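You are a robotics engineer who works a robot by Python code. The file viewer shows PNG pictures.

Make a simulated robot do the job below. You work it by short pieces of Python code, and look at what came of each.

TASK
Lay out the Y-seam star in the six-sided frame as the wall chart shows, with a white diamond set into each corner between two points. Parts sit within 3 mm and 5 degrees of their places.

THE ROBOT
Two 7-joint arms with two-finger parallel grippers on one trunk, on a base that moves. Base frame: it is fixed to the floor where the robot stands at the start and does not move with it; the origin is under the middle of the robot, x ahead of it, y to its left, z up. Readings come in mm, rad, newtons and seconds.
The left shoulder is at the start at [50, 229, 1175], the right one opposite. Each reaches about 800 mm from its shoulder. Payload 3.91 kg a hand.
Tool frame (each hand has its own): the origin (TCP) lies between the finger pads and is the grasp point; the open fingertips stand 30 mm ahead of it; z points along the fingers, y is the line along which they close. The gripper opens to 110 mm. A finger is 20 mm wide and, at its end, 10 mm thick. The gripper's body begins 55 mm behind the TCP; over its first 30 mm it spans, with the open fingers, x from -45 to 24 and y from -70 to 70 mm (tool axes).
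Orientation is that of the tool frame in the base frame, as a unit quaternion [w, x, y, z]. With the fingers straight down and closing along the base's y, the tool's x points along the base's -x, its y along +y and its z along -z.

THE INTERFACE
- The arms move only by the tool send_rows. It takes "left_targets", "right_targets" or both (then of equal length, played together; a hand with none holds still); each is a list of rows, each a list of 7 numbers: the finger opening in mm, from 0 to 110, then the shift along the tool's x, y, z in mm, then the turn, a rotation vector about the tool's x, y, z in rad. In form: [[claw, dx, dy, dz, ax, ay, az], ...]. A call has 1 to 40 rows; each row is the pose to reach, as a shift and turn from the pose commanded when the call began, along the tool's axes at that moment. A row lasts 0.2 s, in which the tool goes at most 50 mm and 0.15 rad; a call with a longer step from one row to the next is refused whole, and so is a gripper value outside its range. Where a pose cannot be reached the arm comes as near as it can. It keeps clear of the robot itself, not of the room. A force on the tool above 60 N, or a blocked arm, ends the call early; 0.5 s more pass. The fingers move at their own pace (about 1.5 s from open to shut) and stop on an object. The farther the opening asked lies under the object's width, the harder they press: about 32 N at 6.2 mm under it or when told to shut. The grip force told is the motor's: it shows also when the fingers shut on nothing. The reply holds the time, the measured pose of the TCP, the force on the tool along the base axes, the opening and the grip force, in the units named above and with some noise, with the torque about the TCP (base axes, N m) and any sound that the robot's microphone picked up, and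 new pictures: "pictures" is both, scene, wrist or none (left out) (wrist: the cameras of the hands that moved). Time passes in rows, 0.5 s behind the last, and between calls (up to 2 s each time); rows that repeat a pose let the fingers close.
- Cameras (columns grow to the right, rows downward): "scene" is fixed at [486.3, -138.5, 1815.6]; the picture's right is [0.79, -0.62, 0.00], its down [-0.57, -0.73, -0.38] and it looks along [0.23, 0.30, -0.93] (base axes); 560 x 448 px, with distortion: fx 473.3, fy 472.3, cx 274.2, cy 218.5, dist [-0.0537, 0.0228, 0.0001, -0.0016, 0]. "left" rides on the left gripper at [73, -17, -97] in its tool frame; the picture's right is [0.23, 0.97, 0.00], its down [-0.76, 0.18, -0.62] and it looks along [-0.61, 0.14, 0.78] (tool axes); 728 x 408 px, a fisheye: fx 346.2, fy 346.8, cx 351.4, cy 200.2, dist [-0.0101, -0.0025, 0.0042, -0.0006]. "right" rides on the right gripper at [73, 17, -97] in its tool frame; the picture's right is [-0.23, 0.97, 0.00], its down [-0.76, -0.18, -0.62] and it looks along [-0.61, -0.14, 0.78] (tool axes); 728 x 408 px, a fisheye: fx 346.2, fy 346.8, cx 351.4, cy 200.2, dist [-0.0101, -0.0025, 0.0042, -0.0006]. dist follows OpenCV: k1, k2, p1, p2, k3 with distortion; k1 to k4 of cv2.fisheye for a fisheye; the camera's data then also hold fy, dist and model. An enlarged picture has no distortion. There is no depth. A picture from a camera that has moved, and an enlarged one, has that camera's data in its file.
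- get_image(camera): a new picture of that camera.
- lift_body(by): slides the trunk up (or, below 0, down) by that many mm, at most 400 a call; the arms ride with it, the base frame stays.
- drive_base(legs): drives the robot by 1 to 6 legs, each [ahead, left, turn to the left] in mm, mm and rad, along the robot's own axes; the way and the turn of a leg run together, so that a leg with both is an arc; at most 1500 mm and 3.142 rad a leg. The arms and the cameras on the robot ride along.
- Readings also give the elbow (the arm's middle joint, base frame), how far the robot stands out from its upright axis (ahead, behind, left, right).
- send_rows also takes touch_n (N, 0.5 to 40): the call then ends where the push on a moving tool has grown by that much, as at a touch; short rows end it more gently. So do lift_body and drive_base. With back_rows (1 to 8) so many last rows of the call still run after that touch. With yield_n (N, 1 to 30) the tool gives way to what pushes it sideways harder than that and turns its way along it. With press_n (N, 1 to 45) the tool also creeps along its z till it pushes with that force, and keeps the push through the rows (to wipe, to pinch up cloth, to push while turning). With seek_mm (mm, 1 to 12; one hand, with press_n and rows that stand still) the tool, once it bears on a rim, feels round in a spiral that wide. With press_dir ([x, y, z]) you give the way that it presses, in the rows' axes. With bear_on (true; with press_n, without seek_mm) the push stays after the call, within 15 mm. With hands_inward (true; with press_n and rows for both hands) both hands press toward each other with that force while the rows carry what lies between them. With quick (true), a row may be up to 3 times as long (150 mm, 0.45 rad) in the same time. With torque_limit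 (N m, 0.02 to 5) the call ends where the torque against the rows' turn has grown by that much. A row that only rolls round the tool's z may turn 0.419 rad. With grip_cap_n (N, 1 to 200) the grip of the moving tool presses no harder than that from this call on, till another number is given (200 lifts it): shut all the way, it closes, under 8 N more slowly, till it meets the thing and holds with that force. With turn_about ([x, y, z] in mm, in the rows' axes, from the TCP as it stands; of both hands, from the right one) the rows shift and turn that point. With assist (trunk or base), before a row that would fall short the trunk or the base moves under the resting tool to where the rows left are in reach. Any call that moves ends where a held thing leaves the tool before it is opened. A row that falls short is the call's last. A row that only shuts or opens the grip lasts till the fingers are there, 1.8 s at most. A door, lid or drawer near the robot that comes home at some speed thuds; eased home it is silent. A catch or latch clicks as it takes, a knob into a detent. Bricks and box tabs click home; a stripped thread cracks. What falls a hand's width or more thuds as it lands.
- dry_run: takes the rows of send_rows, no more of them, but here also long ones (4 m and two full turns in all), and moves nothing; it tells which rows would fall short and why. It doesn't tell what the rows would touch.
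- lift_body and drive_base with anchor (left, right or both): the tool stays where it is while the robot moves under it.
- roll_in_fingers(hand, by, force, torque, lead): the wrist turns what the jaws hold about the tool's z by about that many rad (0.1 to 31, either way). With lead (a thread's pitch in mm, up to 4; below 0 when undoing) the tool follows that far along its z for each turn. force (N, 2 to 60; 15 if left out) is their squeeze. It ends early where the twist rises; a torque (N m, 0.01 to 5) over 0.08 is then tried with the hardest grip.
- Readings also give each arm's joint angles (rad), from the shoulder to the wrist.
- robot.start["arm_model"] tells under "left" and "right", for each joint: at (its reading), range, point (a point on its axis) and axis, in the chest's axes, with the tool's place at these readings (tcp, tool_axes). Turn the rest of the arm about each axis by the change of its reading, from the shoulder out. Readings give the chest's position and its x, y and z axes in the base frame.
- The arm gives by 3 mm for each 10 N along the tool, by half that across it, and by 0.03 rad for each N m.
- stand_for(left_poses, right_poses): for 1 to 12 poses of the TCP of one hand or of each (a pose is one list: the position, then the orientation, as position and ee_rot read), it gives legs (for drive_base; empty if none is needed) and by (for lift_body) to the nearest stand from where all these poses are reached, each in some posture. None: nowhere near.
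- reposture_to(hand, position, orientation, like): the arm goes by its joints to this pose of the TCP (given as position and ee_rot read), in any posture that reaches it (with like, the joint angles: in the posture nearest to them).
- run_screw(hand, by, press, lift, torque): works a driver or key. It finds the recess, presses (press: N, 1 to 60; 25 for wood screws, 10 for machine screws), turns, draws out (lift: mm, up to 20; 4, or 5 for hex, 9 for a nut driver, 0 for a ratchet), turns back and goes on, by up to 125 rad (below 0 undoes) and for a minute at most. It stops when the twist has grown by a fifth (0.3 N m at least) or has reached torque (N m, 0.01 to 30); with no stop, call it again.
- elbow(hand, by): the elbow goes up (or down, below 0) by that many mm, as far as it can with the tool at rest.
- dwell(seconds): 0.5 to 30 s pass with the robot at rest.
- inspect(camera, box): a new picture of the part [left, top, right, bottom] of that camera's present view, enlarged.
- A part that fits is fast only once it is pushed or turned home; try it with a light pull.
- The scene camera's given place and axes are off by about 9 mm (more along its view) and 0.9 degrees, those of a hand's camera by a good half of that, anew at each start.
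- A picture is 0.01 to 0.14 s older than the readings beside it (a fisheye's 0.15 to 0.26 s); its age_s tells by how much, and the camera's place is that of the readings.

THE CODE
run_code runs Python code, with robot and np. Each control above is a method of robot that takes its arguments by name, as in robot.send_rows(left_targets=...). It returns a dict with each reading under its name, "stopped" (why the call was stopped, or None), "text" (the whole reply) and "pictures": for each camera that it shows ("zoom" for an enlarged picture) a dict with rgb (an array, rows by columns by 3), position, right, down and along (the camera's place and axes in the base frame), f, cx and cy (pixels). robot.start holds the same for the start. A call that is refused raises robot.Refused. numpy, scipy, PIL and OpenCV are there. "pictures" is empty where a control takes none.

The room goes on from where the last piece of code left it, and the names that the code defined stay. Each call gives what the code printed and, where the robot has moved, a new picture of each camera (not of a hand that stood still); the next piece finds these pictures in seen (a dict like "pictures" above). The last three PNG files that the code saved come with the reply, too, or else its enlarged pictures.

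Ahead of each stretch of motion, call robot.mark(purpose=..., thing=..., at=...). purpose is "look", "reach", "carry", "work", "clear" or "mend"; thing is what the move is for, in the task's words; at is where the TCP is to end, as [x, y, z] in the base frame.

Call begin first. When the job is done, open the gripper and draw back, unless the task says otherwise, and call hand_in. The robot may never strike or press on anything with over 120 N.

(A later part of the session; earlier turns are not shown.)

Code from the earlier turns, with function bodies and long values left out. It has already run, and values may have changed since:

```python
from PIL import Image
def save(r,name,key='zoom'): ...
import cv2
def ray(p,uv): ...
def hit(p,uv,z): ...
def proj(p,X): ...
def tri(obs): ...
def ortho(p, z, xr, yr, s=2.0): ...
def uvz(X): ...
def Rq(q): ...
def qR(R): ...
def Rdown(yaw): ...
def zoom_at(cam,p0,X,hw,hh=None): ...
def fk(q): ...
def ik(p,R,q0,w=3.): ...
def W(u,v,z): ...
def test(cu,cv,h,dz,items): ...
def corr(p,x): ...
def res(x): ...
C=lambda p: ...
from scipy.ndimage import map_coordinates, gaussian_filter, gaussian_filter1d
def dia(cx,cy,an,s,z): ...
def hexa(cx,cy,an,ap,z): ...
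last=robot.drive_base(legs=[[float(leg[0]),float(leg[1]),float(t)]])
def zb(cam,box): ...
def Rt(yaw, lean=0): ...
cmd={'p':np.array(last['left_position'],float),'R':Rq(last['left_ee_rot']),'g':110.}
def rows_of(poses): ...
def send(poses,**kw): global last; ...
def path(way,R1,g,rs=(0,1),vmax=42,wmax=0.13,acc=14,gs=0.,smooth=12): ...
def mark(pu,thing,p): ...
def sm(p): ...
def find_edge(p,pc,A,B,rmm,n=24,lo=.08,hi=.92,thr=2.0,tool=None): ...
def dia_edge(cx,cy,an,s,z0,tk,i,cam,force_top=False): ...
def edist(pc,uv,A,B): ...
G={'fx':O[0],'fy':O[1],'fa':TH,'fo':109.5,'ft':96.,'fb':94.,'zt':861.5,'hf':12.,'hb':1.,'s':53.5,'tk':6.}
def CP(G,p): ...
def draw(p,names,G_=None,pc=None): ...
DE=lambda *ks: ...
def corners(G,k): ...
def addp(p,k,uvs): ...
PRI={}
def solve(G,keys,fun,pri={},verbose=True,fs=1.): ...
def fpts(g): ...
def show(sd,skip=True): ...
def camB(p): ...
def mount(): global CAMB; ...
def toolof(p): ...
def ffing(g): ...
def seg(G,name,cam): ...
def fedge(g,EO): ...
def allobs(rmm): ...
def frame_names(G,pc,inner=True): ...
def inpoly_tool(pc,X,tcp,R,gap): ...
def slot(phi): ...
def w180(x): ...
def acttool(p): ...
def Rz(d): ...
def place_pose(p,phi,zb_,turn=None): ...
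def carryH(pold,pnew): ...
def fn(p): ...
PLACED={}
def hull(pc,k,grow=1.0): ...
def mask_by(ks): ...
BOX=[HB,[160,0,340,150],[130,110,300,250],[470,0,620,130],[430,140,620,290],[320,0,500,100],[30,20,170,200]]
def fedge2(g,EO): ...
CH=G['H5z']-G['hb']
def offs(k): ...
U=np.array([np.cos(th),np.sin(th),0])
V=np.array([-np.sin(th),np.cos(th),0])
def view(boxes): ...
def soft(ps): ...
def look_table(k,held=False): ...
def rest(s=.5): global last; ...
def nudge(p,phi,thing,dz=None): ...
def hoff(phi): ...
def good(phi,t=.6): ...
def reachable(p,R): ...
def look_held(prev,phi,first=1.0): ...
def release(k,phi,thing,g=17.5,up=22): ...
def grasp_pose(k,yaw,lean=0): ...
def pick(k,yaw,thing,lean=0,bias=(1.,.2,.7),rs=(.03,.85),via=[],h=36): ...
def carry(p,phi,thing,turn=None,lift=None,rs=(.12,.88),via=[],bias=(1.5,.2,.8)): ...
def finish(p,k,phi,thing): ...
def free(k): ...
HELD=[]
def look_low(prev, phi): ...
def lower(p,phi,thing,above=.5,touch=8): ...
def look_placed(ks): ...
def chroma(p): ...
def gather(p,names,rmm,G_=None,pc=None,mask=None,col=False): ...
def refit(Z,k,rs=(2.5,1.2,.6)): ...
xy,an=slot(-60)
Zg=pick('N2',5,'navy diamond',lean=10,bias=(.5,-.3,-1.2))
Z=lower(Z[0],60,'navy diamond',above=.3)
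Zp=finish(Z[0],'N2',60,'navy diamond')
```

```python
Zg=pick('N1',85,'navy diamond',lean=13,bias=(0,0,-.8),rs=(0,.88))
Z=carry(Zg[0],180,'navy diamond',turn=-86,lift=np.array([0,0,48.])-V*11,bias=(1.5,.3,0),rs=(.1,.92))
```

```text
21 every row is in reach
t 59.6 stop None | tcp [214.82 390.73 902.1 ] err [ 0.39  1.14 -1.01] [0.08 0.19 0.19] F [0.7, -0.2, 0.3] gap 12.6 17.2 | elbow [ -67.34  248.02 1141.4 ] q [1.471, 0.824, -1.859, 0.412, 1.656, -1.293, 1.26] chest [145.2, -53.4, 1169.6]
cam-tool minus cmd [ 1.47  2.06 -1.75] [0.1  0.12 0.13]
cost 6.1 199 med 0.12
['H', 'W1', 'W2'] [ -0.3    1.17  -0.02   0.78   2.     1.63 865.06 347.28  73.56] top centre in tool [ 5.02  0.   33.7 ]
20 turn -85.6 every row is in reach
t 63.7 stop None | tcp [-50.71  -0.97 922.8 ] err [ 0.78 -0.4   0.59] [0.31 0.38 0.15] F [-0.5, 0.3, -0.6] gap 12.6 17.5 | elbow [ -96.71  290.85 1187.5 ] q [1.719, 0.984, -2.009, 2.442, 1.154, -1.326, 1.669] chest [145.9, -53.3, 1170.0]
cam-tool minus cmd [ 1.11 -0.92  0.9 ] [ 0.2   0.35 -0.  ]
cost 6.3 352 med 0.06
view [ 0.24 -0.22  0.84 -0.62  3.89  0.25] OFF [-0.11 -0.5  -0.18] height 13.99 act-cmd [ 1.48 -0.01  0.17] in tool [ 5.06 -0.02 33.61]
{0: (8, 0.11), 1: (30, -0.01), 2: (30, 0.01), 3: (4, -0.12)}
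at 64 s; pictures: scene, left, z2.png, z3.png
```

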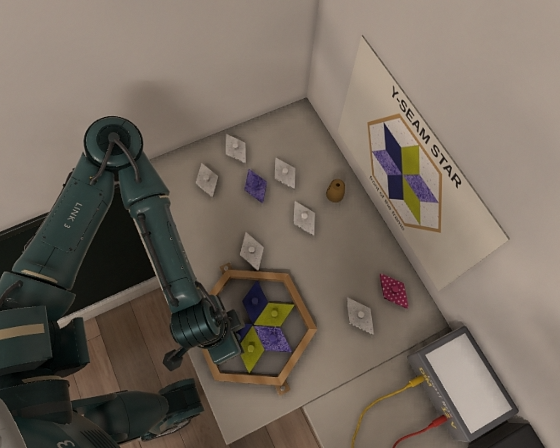

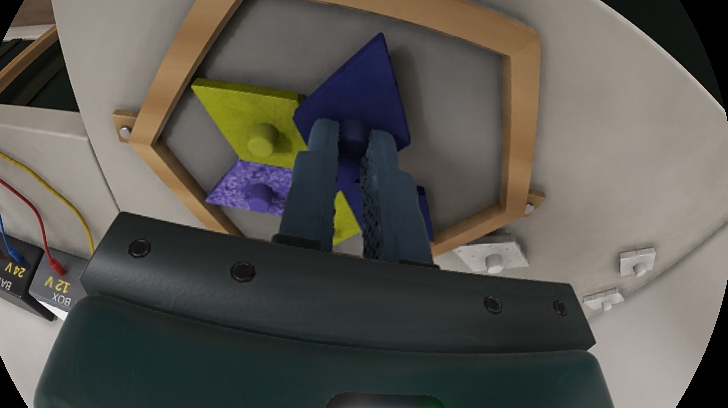

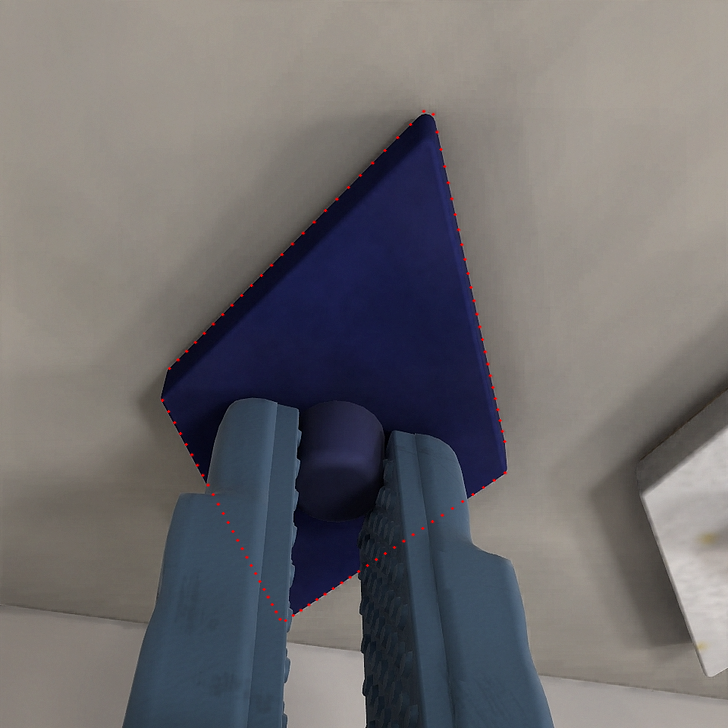

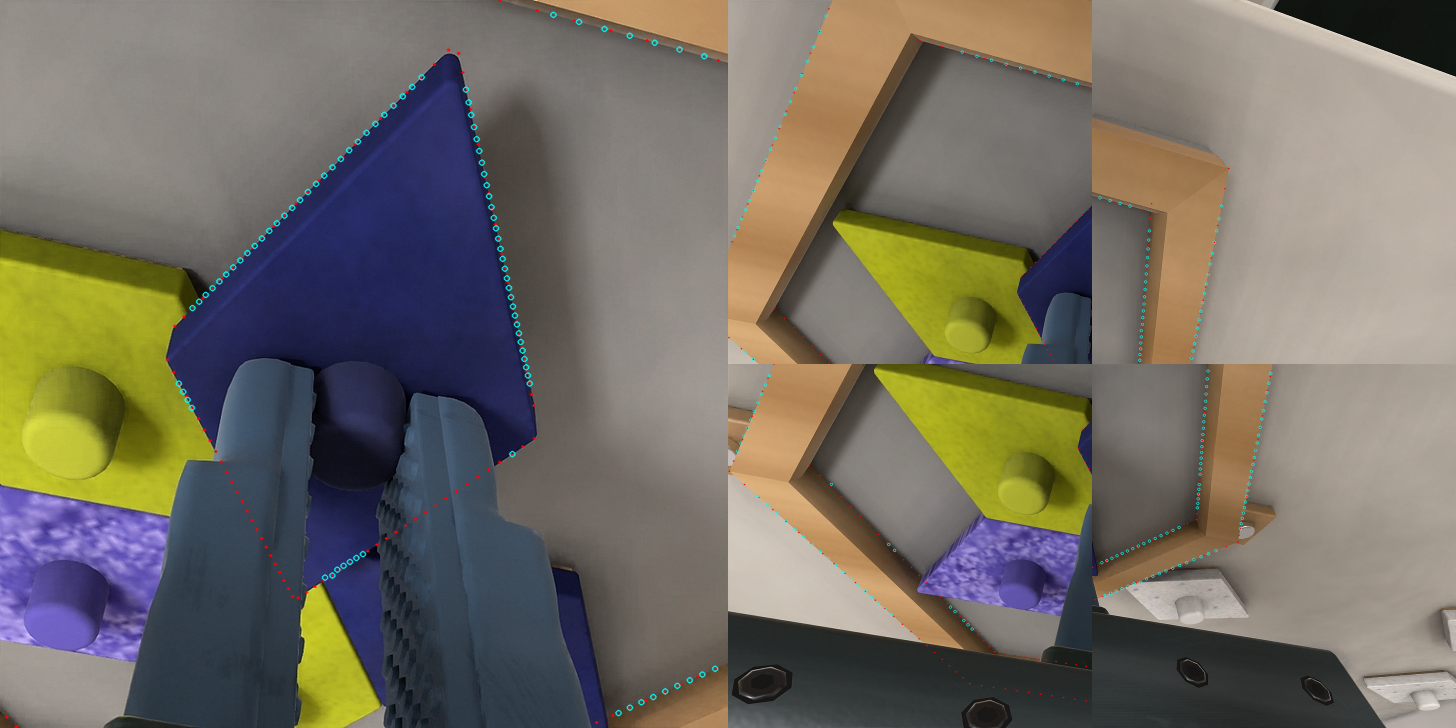

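```python
Z=lower(Z[0],180,'navy diamond',above=.4)
Zp=finish(Z[0],'N1',180,'navy diamond')
```

```text
step [  0.11   0.49 -13.59] 0.18
t 65.5 stop None | tcp [-50.82  -1.92 909.6 ] err [ 0.37 -1.79  0.97] [ 0.3   0.38 -0.03] F [0.6, 0.0, 0.0] gap 12.6 16.7 | elbow [ -97.24  286.13 1184.9 ] q [1.681, 0.977, -2.026, 2.429, 1.101, -1.309, 1.679] chest [145.9, -53.2, 1170.0]
cam-tool minus cmd [0.79 0.61 0.57] [ 0.25  0.36 -0.09]
cost 1.2 332 med 0.04
LOW OFF [-0.04  0.1  -0.17] height 0.65 act-cmd [1.43 0.08 0.43]
t 67.2 stop None | tcp [-51.15  -0.35 930.7 ] err [ 0.37 -0.19  0.07] [ 0.3   0.38 -0.03] F [-0.2, 0.6, -0.9] gap 28.0 0.1 | elbow [ -98.28  288.16 1199.8 ] q [1.747, 0.991, -2.009, 2.447, 1.18, -1.328, 1.658] chest [145.0, -53.1, 1172.6]
cam-tool minus cmd [0.51 0.39 1.62] [ 0.2   0.28 -0.18]
cost 2.2 340 med 0.04
G2 [-0.44  0.24  0.34] n 59 med 0.05
G1 not measurable
P2 [-0.99  0.17  0.47] n 37 med 0.09
N2 not measurable
N1 [-0.21  0.06 -0.08] n 87 med 0.06
at 67 s; pictures: scene, left, z6.png, z4.png
```

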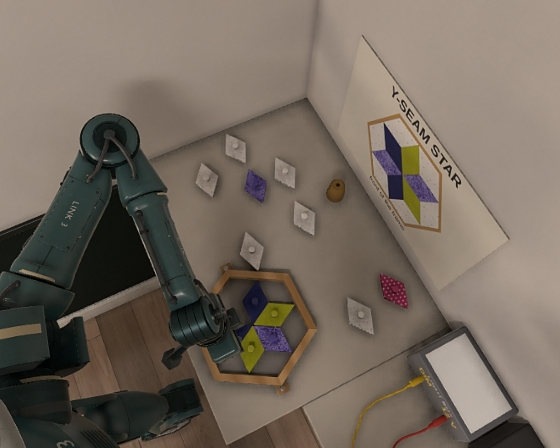

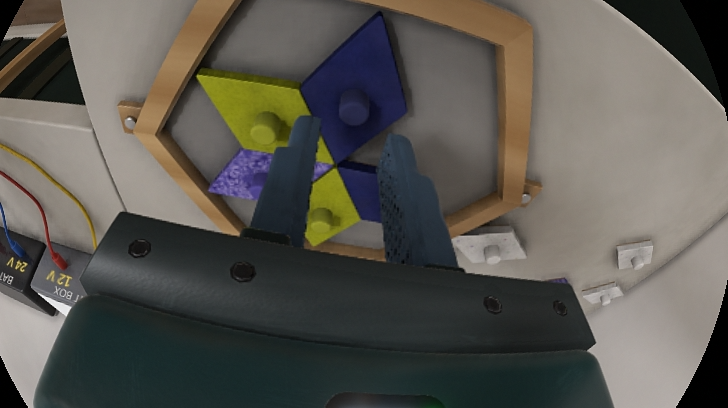

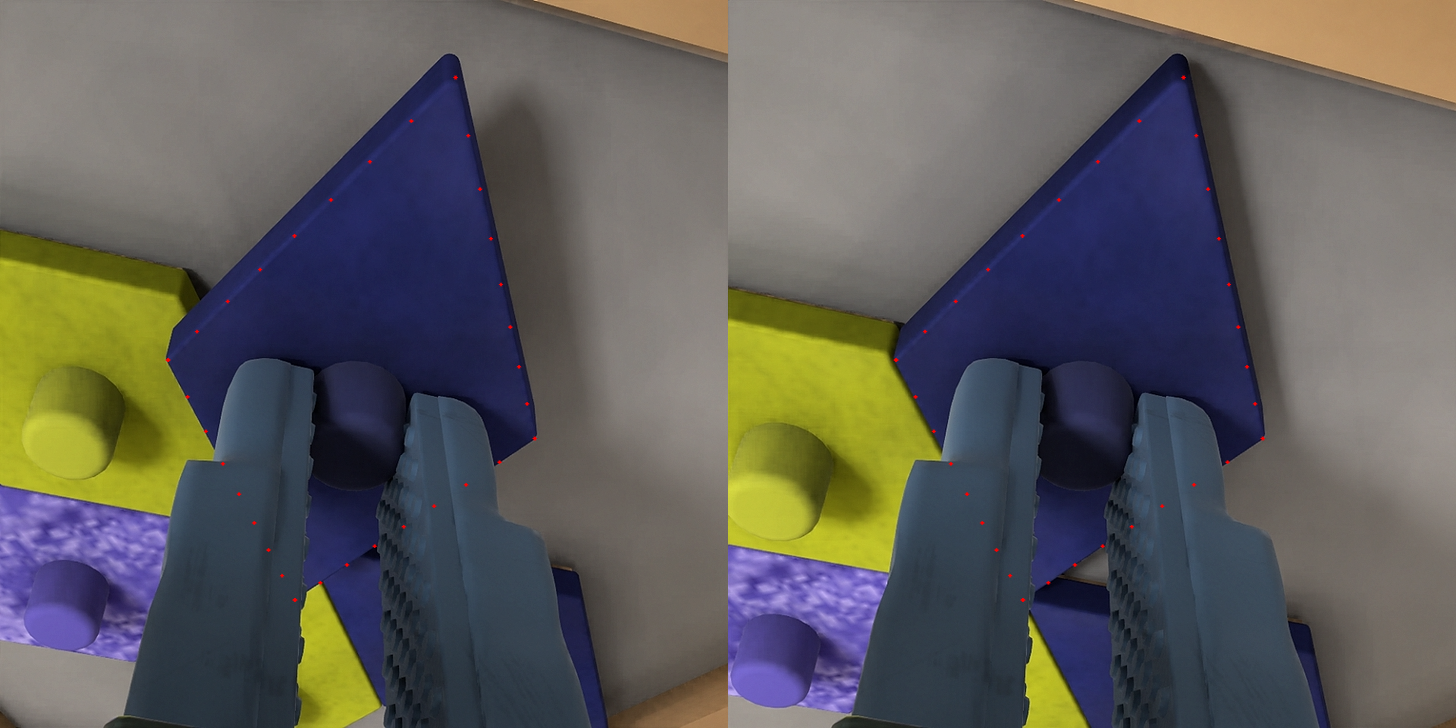

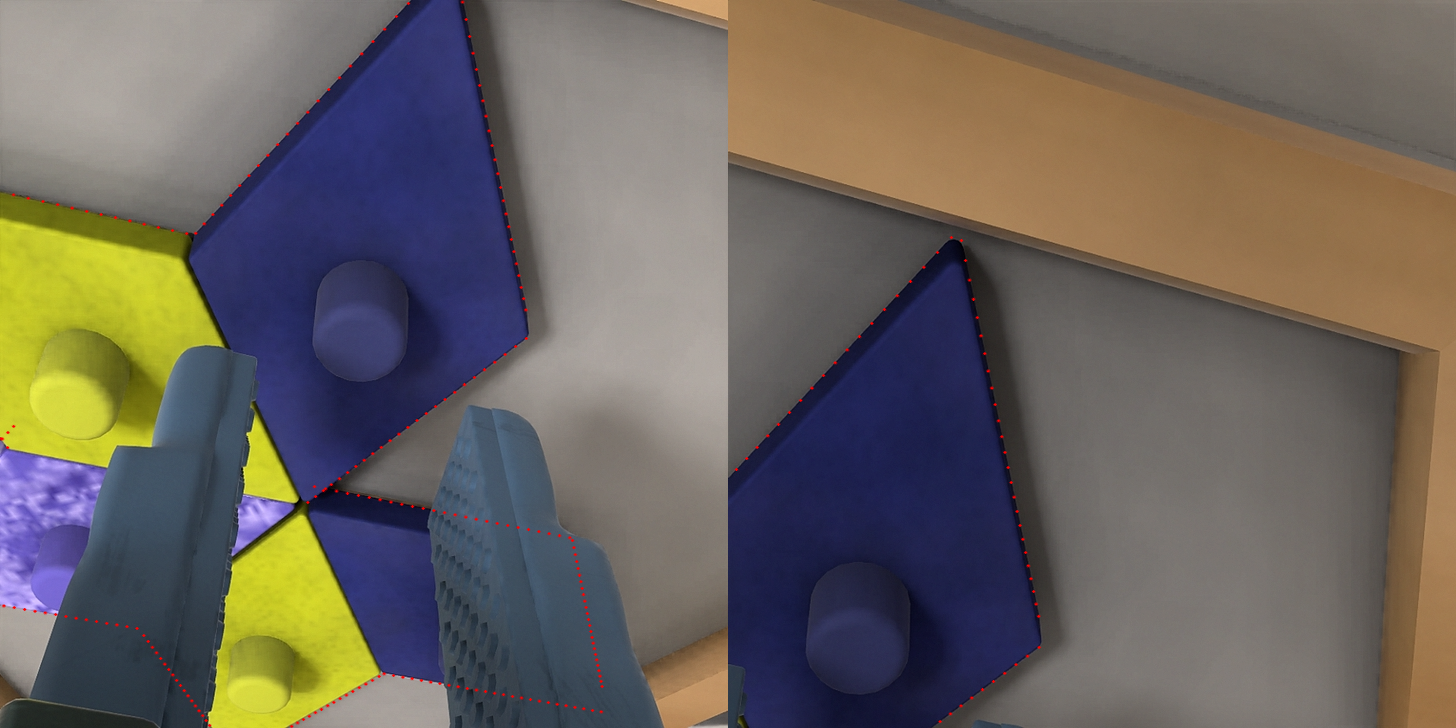

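```python
Zg=pick('P1',-3,'purple diamond',bias=(1.2,1.,-1))
Z=carry(Zg[0],120,'purple diamond',bias=(1.5,.1,0))
```

```text
14 every row is in reach
t 71.3 stop None | tcp [138.02 283.27 901.7 ] err [-1.29 -0.76 -0.85] [0.16 0.33 0.09] F [-0.6, 0.4, -0.5] gap 12.7 17.7 | elbow [-143.36  326.51 1176.5 ] q [1.681, 1.187, -2.0, 1.285, 1.707, -1.272, 0.173] chest [145.0, -53.0, 1172.3]
cam-tool minus cmd [2.01 0.38 1.18] [0.21 0.12 0.06]
cost 6.4 184 med 0.16
['H', 'W2', 'W3', 'W4'] [  0.32  -2.22   0.56  -0.3    1.12  -0.67 767.82 255.74  73.28] top centre in tool [-0.14 -0.01 33.69]
15 turn 34.7 every row is in reach
t 74.4 stop None | tcp [-25.38  40.92 922.4 ] err [-0.15  0.37  0.47] [-0.08  0.45  0.13] F [-0.1, -0.6, 0.1] gap 12.7 17.4 | elbow [-123.17  311.38 1198.8 ] q [1.766, 1.098, -2.021, 2.236, 1.477, -1.3, 1.841] chest [145.0, -53.1, 1172.6]
cam-tool minus cmd [0.66 0.6  1.93] [-0.12  0.32  0.22]
cost 2.5 302 med 0.07
view [-0.3  -1.19  1.02 -0.38  0.62  0.84] OFF [-1.14  0.03  0.04] height 14.48 act-cmd [0.35 0.23 0.42] in tool [-0.01  0.02 33.33]
{0: (30, -0.0), 1: (30, 0.0), 2: (15, -0.01), 3: (10, -0.01)}
at 74 s; pictures: scene, left, z2.png, z3.png
```

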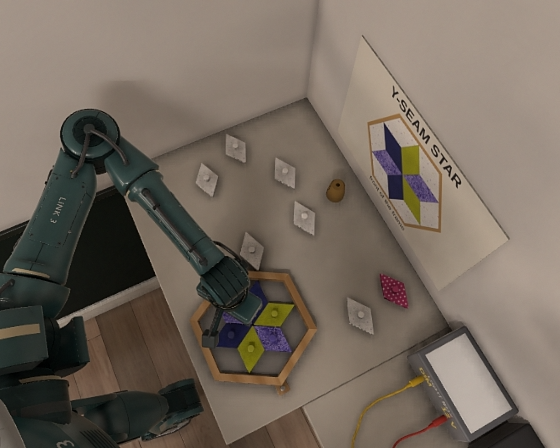

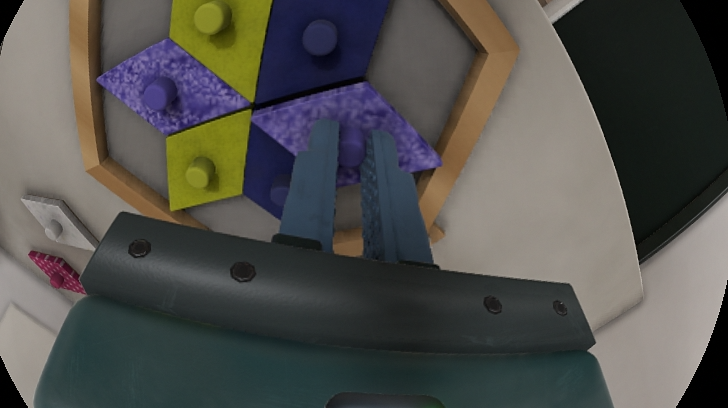

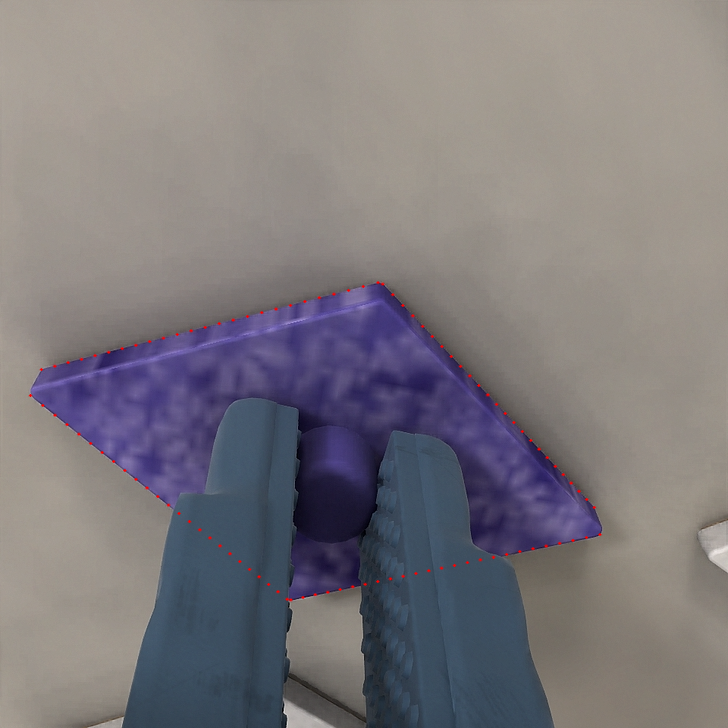

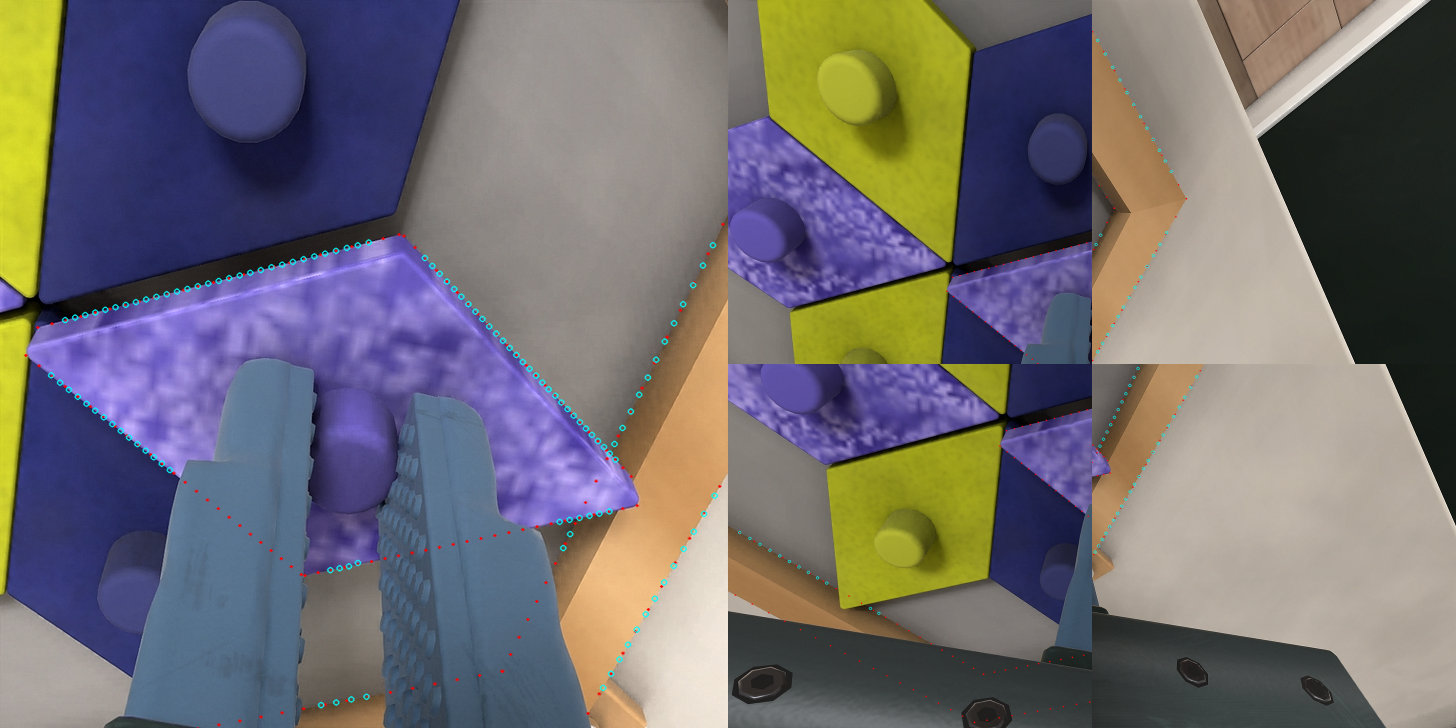

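```python
Z=lower(Z[0],120,'purple diamond',above=.3)
Zp=finish(Z[0],'P1',120,'purple diamond')
for nm,phi,yaw,lean in (('30',30,30,0),('-30',-30,-30,0),('150',150,-30,0),('-150',-150,30,0),('90',90,-6,10),('-90',-90,-6,10),('90',90,-25,0),('-90',-90,-25,0),('-90',-90,-90,0)):
    R=Rt(yaw,lean);print(nm,yaw,[reachable(np.r_[slot(phi)[0],z]-R@[0,0,26],R)[:150] for z in (882,925)])
```

```text
step [  1.14  -0.03 -14.18] -0.04
t 76.2 stop None | tcp [-23.87  39.1  908.  ] err [-0.19 -1.69  0.25] [-0.08  0.45  0.18] F [0.5, 0.1, -0.7] gap 12.7 16.7 | elbow [-120.41  309.01 1190.3 ] q [1.73, 1.084, -2.033, 2.217, 1.442, -1.271, 1.845] chest [145.0, -53.1, 1172.6]
cam-tool minus cmd [ 1.42 -1.43 -0.43] [-0.02  0.42  0.15]
cost 0.8 206 med 0.03
LOW OFF [ 0.72 -1.16  0.03] height 0.06 act-cmd [ 1.07 -0.94  0.18]
trim [-0.72  1.16  0.24] -0.03
t 76.8 stop None | tcp [-25.8   40.93 907.8 ] err [-0.97 -0.65 -0.19] [-0.08  0.45  0.2 ] F [0.2, -0.6, -0.7] gap 12.7 17.1 | elbow [-120.76  313.02 1189.4 ] q [1.73, 1.091, -2.033, 2.22, 1.44, -1.271, 1.843] chest [145.0, -53.0, 1172.6]
t 78.4 stop None | tcp [-24.94  41.22 929.  ] err [-0.07 -0.55 -0.99] [-0.08  0.45  0.32] F [0.0, -0.4, -0.7] gap 27.7 0.1 | elbow [-127.49  313.94 1195.4 ] q [1.773, 1.108, -1.998, 2.238, 1.496, -1.323, 1.833] chest [145.1, -53.1, 1172.6]
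cam-tool minus cmd [ 0.74 -0.58  1.15] [-0.03  0.5   0.29]
cost 2.3 241 med 0.05
G2 [-0.27  0.19  0.34] n 8 med 0.02
G1 [ 0.24  0.19 -0.03] n 39 med 0.12
P2 [-0.84  0.07  0.44] n 18 med 0.05
N2 [ 0.17 -0.45  0.08] n 22 med 0.04
N1 [-0.15  0.08 -0.03] n 39 med 0.04
P1 [0.13 0.69 0.02] n 41 med 0.08
30 30 ['every row is in reach', 'every row is in reach']
-30 -30 ['every row is in reach', 'every row is in reach']
150 -30 ['every row is in reach', 'every row is in reach']
-150 30 ['every row is in reach', 'every row is in reach']
90 -6 ['every row is in reach', 'every row is in reach']
-90 -6 ['every row is in reach', 'every row is in reach']
90 -25 ['every row is in reach', 'every row is in reach']
-90 -25 ['every row is in reach', 'every row is in reach']
-90 -90 ['every row is in reach', 'every row is in reach']
at 78 s; pictures: scene, left, z6.png, z4.png
```

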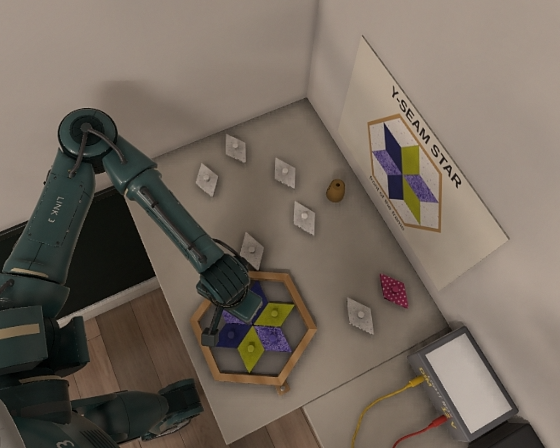

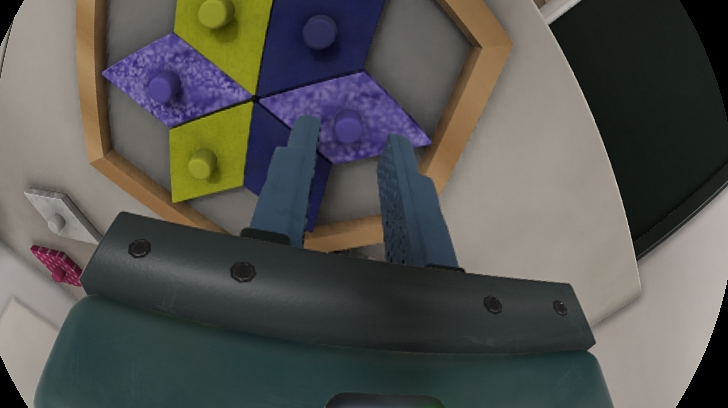

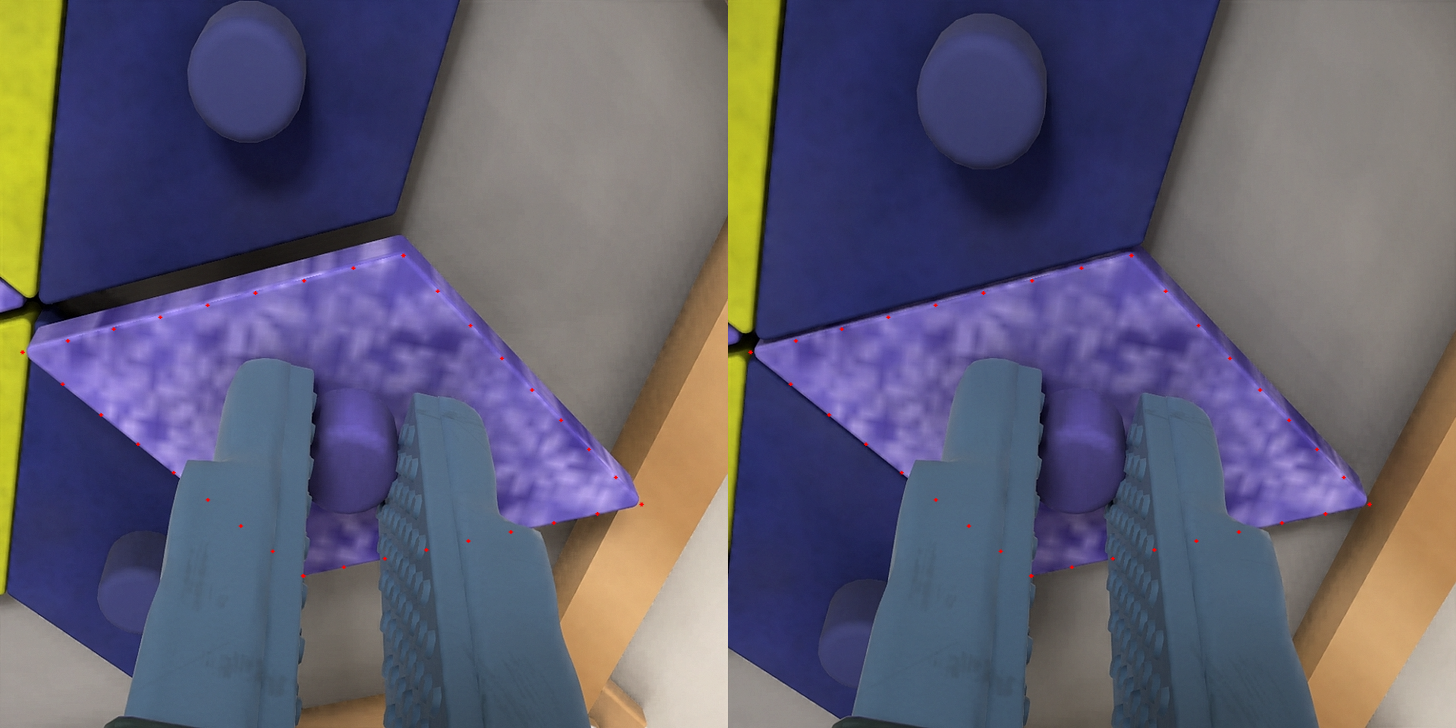

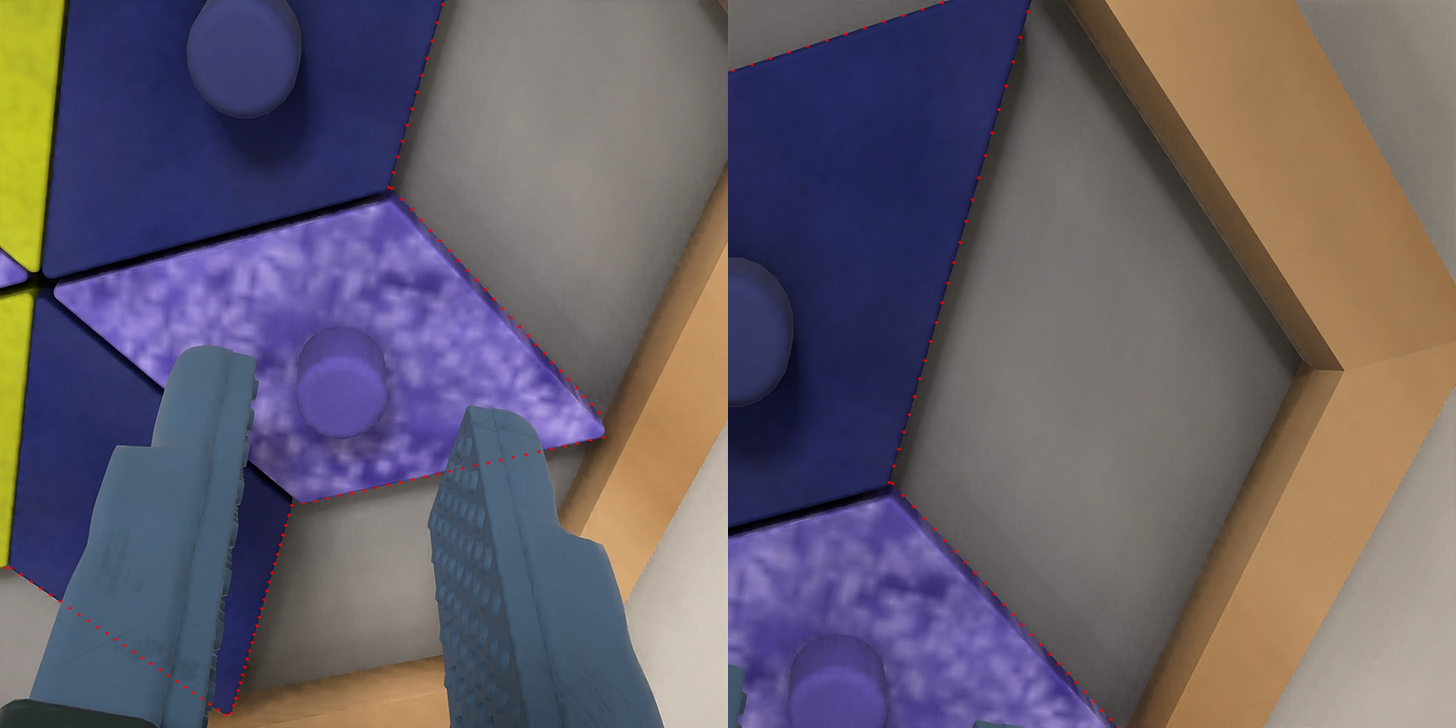

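```python
slot0=slot
def slot(phi):
    xy,an=slot0(phi)
    if phi%60==0: return xy,an
    A=[];b_=[]
    for sgn in (1,-1):
        k=[k for k,f in PLACED.items() if (f-(phi+30*sgn))%360==0][0]
        t=np.radians(G['fa']+phi-30*sgn);n=np.array([np.cos(t),np.sin(t)])
        A.append(n);b_.append(.5*(offs(k)[:2]@n-.075))
    return xy+np.linalg.solve(A,b_),an
print({f:(slot(f)[0]-slot0(f)[0]) for f in (30,90,150,-150,-90,-30)})
Zg=pick('W5',-5,'white diamond',bias=(1.2,.3,-.5),rs=(0,.85))
Z=carry(Zg[0],150,'white diamond',bias=(1.2,0,.3))
```

```text
{30: array([0.11, 0.06]), 90: array([ 0.53, -0.12]), 150: array([0.04, 0.04]), -150: array([-0.09,  0.1 ]), -90: array([-0.38,  0.05]), -30: array([-0.48, -0.06])}
11 every row is in reach
t 81.8 stop None | tcp [ 63.33 144.78 900.8 ] err [-1.09 -0.22 -1.25] [-0.21  0.15  0.23] F [0.1, -0.3, -0.5] gap 12.4 17.8 | elbow [-147.24  332.74 1184.9 ] q [1.758, 1.206, -2.063, 1.848, 1.553, -1.25, 0.702] chest [144.9, -52.9, 1172.2]
cam-tool minus cmd [-1.04 -0.04 -1.26] [-0.06  0.32  0.31]
cost 4.0 190 med 0.08
['H', 'W1', 'W2'] [ -0.02   0.89   0.47  -0.6    0.31   1.25 667.83 135.76  69.58] top centre in tool [-2.42  2.32 32.75]
12 turn -21.6 every row is in reach
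t 84.3 stop None | tcp [-74.38  38.15 921.1 ] err [ 0.82 -2.07  0.39] [0.48 0.32 0.09] F [-0.1, 0.3, -0.3] gap 12.4 17.4 | elbow [-132.4   320.66 1192.8 ] q [1.765, 1.143, -2.054, 2.407, 1.401, -1.312, 0.962] chest [145.2, -53.6, 1173.7]
cam-tool minus cmd [ 1.59 -1.61  0.78] [0.29 0.38 0.13]
cost 2.4 282 med 0.05
view [ 0.31 -0.42  0.37 -1.17  2.45 -0.53] OFF [ 0.55 -0.88 -0.06] height 13.86 act-cmd [ 1.69 -0.86  0.32] in tool [-2.32  2.29 32.62]
{0: (30, -0.01), 1: (30, 0.0), 2: (14, -0.01), 3: (2, 0.17)}
at 84 s; pictures: scene, left, z2.png, z3.png
```

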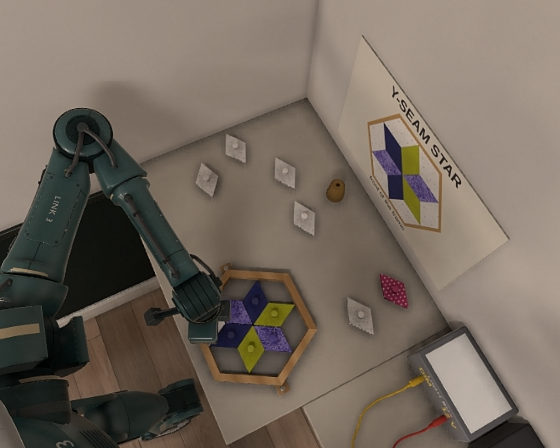

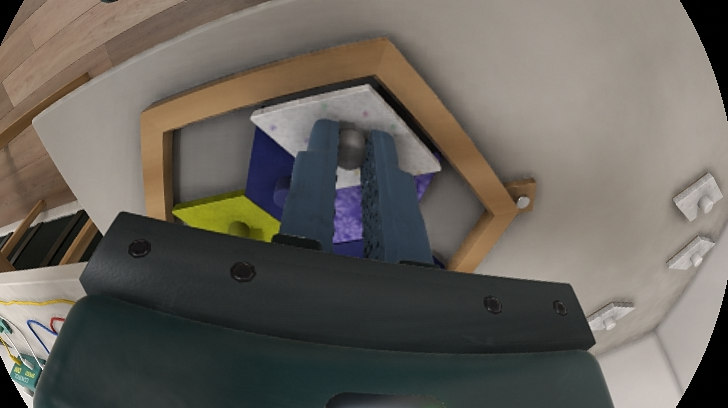

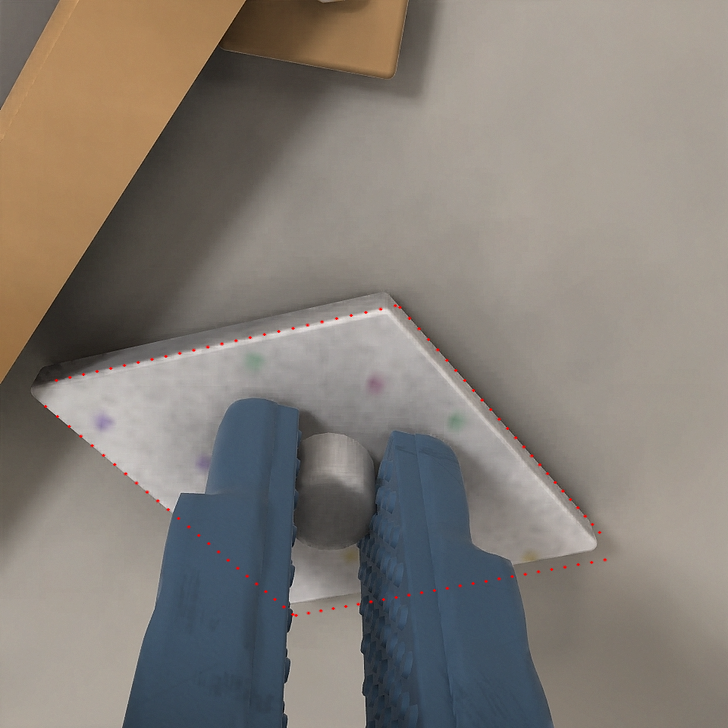

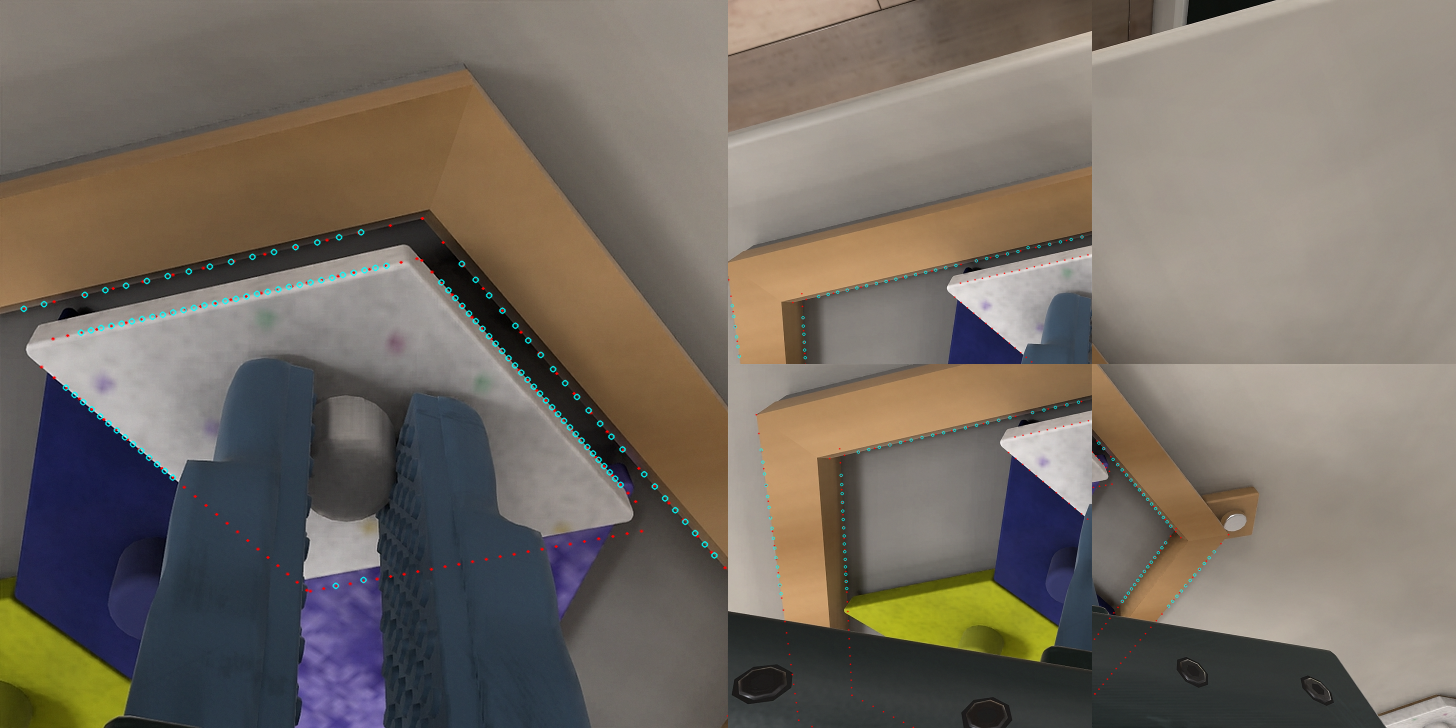

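```python
def search_held(p,rx=4,rz=2.5,ra=1.5):
    pc=CP(G,p);t_,R_=acttool(p);I=sm(p);gy=np.gradient(I,axis=0);gx=np.gradient(I,axis=1)
    c0=R_.T@(np.array([G['Hx'],G['Hy'],G['zt']+G['Hz']+G['tk']])-t_);best=(-1,)
    dX=np.array([[x,y-c0[1],z] for x in np.arange(-rx,rx+.01,.2) for z in np.arange(-rz,rz+.01,.5) for y in(-.2,0,.2)])@R_.T
    for da in np.arange(-ra,ra+.01,.3):
        g=dict(G);g['Ha']+=da;sc=np.zeros(len(dX))
        for i in range(4):
            A,B=seg(g,('H',i),pc['position']);X=A+(B-A)*np.linspace(.06,.94,36)[:,None];X=X[~inpoly_tool(pc,X,t_,R_,p['gap'])]
            if len(X)<2: continue
            tn=np.diff(proj(pc,[A,B]),axis=0)[0];nr=np.array([tn[1],-tn[0]])/np.linalg.norm(tn);M=np.linalg.norm(gx*nr[0]+gy*nr[1],axis=2)
            uv=proj(pc,(X[None]+dX[:,None]).reshape(-1,3));sc+=np.log1p(map_coordinates(M,[uv[:,1],uv[:,0]],order=1).reshape(len(dX),-1)/2).mean(1)
        j=sc.argmax()
        if sc[j]>best[0]: best=(sc[j],dX[j],da)
    G['Hx']+=best[1][0];G['Hy']+=best[1][1];G['Hz']+=best[1][2];G['Ha']+=best[2];print('search',best)
def look_held(prev,phi,first=.5):
    v,Z=view(BOX);vk=[v+str(j) for j in range(6)]
    for rmm in (3.5,1.4):
        EO=[]
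        for p in Z: EO+=gather(p,[n for n in fn(p) if n[0]=='fo'],rmm)
        solve(G,vk,lambda g:fedge(g,EO),PRI,verbose=False)
    EF=[]
    for p in Z: EF+=gather(p,fn(p)+[('ft',i) for i in range(6)],.5,mask=mask_by(PLACED))
    solve(G,vk,lambda g:fedge(g,EF),PRI,verbose=False)
    if prev is not None: carryH(prev,Z[0])
    search_held(Z[0])
    for rmm in (first,.45):
        EO=gather(Z[0],DE('H'),rmm)
        for p in Z: EO+=gather(p,fn(p)+[('ft',i) for i in range(6)],.4,mask=mask_by(['H',*PLACED]))
        sd=solve(G,vk+['Hx','Hy','Ha','Hz'],lambda g:fedge(g,EO),{**PRI,'Hz':(G['Hz'],.5)},verbose=rmm<.5)
    xy,an=slot(phi);t_,R_=acttool(Z[0])
    print('view',np.array([G[k] for k in vk]),'OFF',np.array([G['Hx']-xy[0],G['Hy']-xy[1],w180(G['Ha']-an)]),'height',round(G['Hz']-G['hb']-CH,2),'act-cmd',t_+R_@[0,0,35]-cmd['p']-cmd['R']@[0,0,35],'in tool',R_.T@(np.array([G['Hx'],G['Hy'],G['zt']+G['Hz']+G['tk']])-t_))
    print({nm[1]:(len(uv),round(float(np.median(edist(CP(G,p),uv,*seg(G,nm,CP(G,p)['position'])))),2)) for p,nm,uv in EO if nm[0]=='H'})
    Z[0]['EO']=EO;ims=[]
    for p in Z:
        im=draw(p,fn(p)+DE('H'))
        for q,nm,uv in EO:
            if q is p:
                for u_ in uv: cv2.circle(im,(int(u_[0]*16),int(u_[1]*16)),40,(0,255,255),1,cv2.LINE_AA,4)
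        ims.append(im)
    sm_=[cv2.resize(i,(364,364),interpolation=cv2.INTER_AREA) for i in ims[1:5]]
    Image.fromarray(np.hstack([ims[0],np.vstack(sm_[:2]),np.vstack(sm_[2:])])).save('z3.png')
    return Z
def look_table(k,held=True):
    v,Z=view([[250,15,470,225]])
    for c_ in 'xya': G['H'+c_]=G[k+c_]
    G['Hz']=0.;search_held(Z[0],5,3.5,2.1)
    EO=gather(Z[0],DE('H'),.5);solve(G,['Hx','Hy','Ha','Hz'],lambda g:fedge(g,EO),{'Hz':(G['Hz'],.5)})
    t_,R_=acttool(Z[0]);print('top centre in tool',R_.T@(np.array([G['Hx'],G['Hy'],G['zt']+G['Hz']+G['tk']])-t_))
    Image.fromarray(draw(Z[0],DE('H'))).save('z2.png')
    return Z
Z=look_held(Z[0],150)
```

```text
cam-tool minus cmd [ 1.59 -1.61  0.78] [0.29 0.38 0.13]
search (np.float64(12.896925815665277), array([-2.68, -0.8 ,  0.01]), np.float64(2.220446049250313e-16))
cost 3.0 459 med 0.05
view [ 0.27 -0.48  0.37 -1.43  2.6  -0.51] OFF [-2.08 -1.7  -0.12] height 13.97 act-cmd [ 1.67 -0.87  0.31] in tool [-0.77  0.04 32.5 ]
{0: (30, -0.0), 1: (30, 0.01), 2: (16, -0.01), 3: (10, -0.02)}
at 84 s; pictures: z3.png
```

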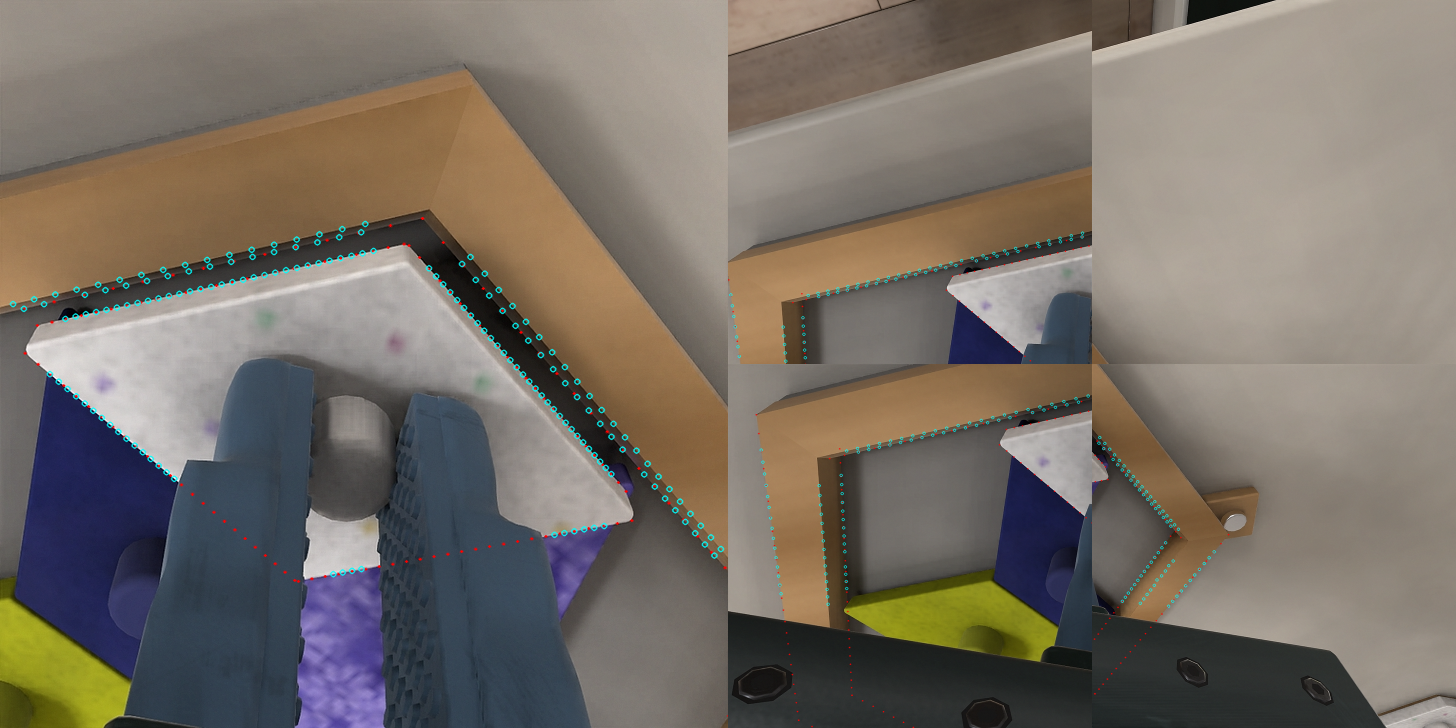

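```python
def finish(p,k,phi,thing):
    d,a_,h=hoff(phi)
    if d>1.9 or h>1.5 or a_>1.5 or last['stopped']: print('NOT RELEASED');return
    fz=last['left_force'][2]
    if d>1.25 or h>1.0 or fz>3:
        tg,R1,da=place_pose(p,phi,G['hb']+CH+.3);tg[:2]=cmd['p'][:2]+.7*(tg[:2]-cmd['p'][:2])
        if fz>2: tg[2]+=.3*(fz-1)
        print('trim',tg-cmd['p'],round(da,2));mark('carry',thing,tg);send([(tg,R1,6)]*2)
    release(k,phi,thing);return look_placed([k])
Z=lower(Z[0],150,'white diamond',above=.2)
```

```text
step [  2.08   1.7  -13.77] 0.12
t 86.1 stop None | tcp [-72.47  42.14 906.3 ] err [ 1.43 -0.27 -0.64] [ 0.44  0.21 -0.03] F [0.1, 0.2, 2.8] gap 12.4 17.8 | elbow [-136.29  314.42 1185.4 ] q [1.728, 1.143, -2.072, 2.389, 1.354, -1.286, 0.955] chest [145.1, -53.7, 1173.7]
cam-tool minus cmd [2.44 0.16 1.09] [0.31 0.34 0.13]
cost 0.7 181 med 0.05
LOW OFF [ 0.1   0.59 -0.13] height 0.06 act-cmd [ 1.77 -0.27  0.16]
at 86 s; pictures: scene, left, z6.png
```

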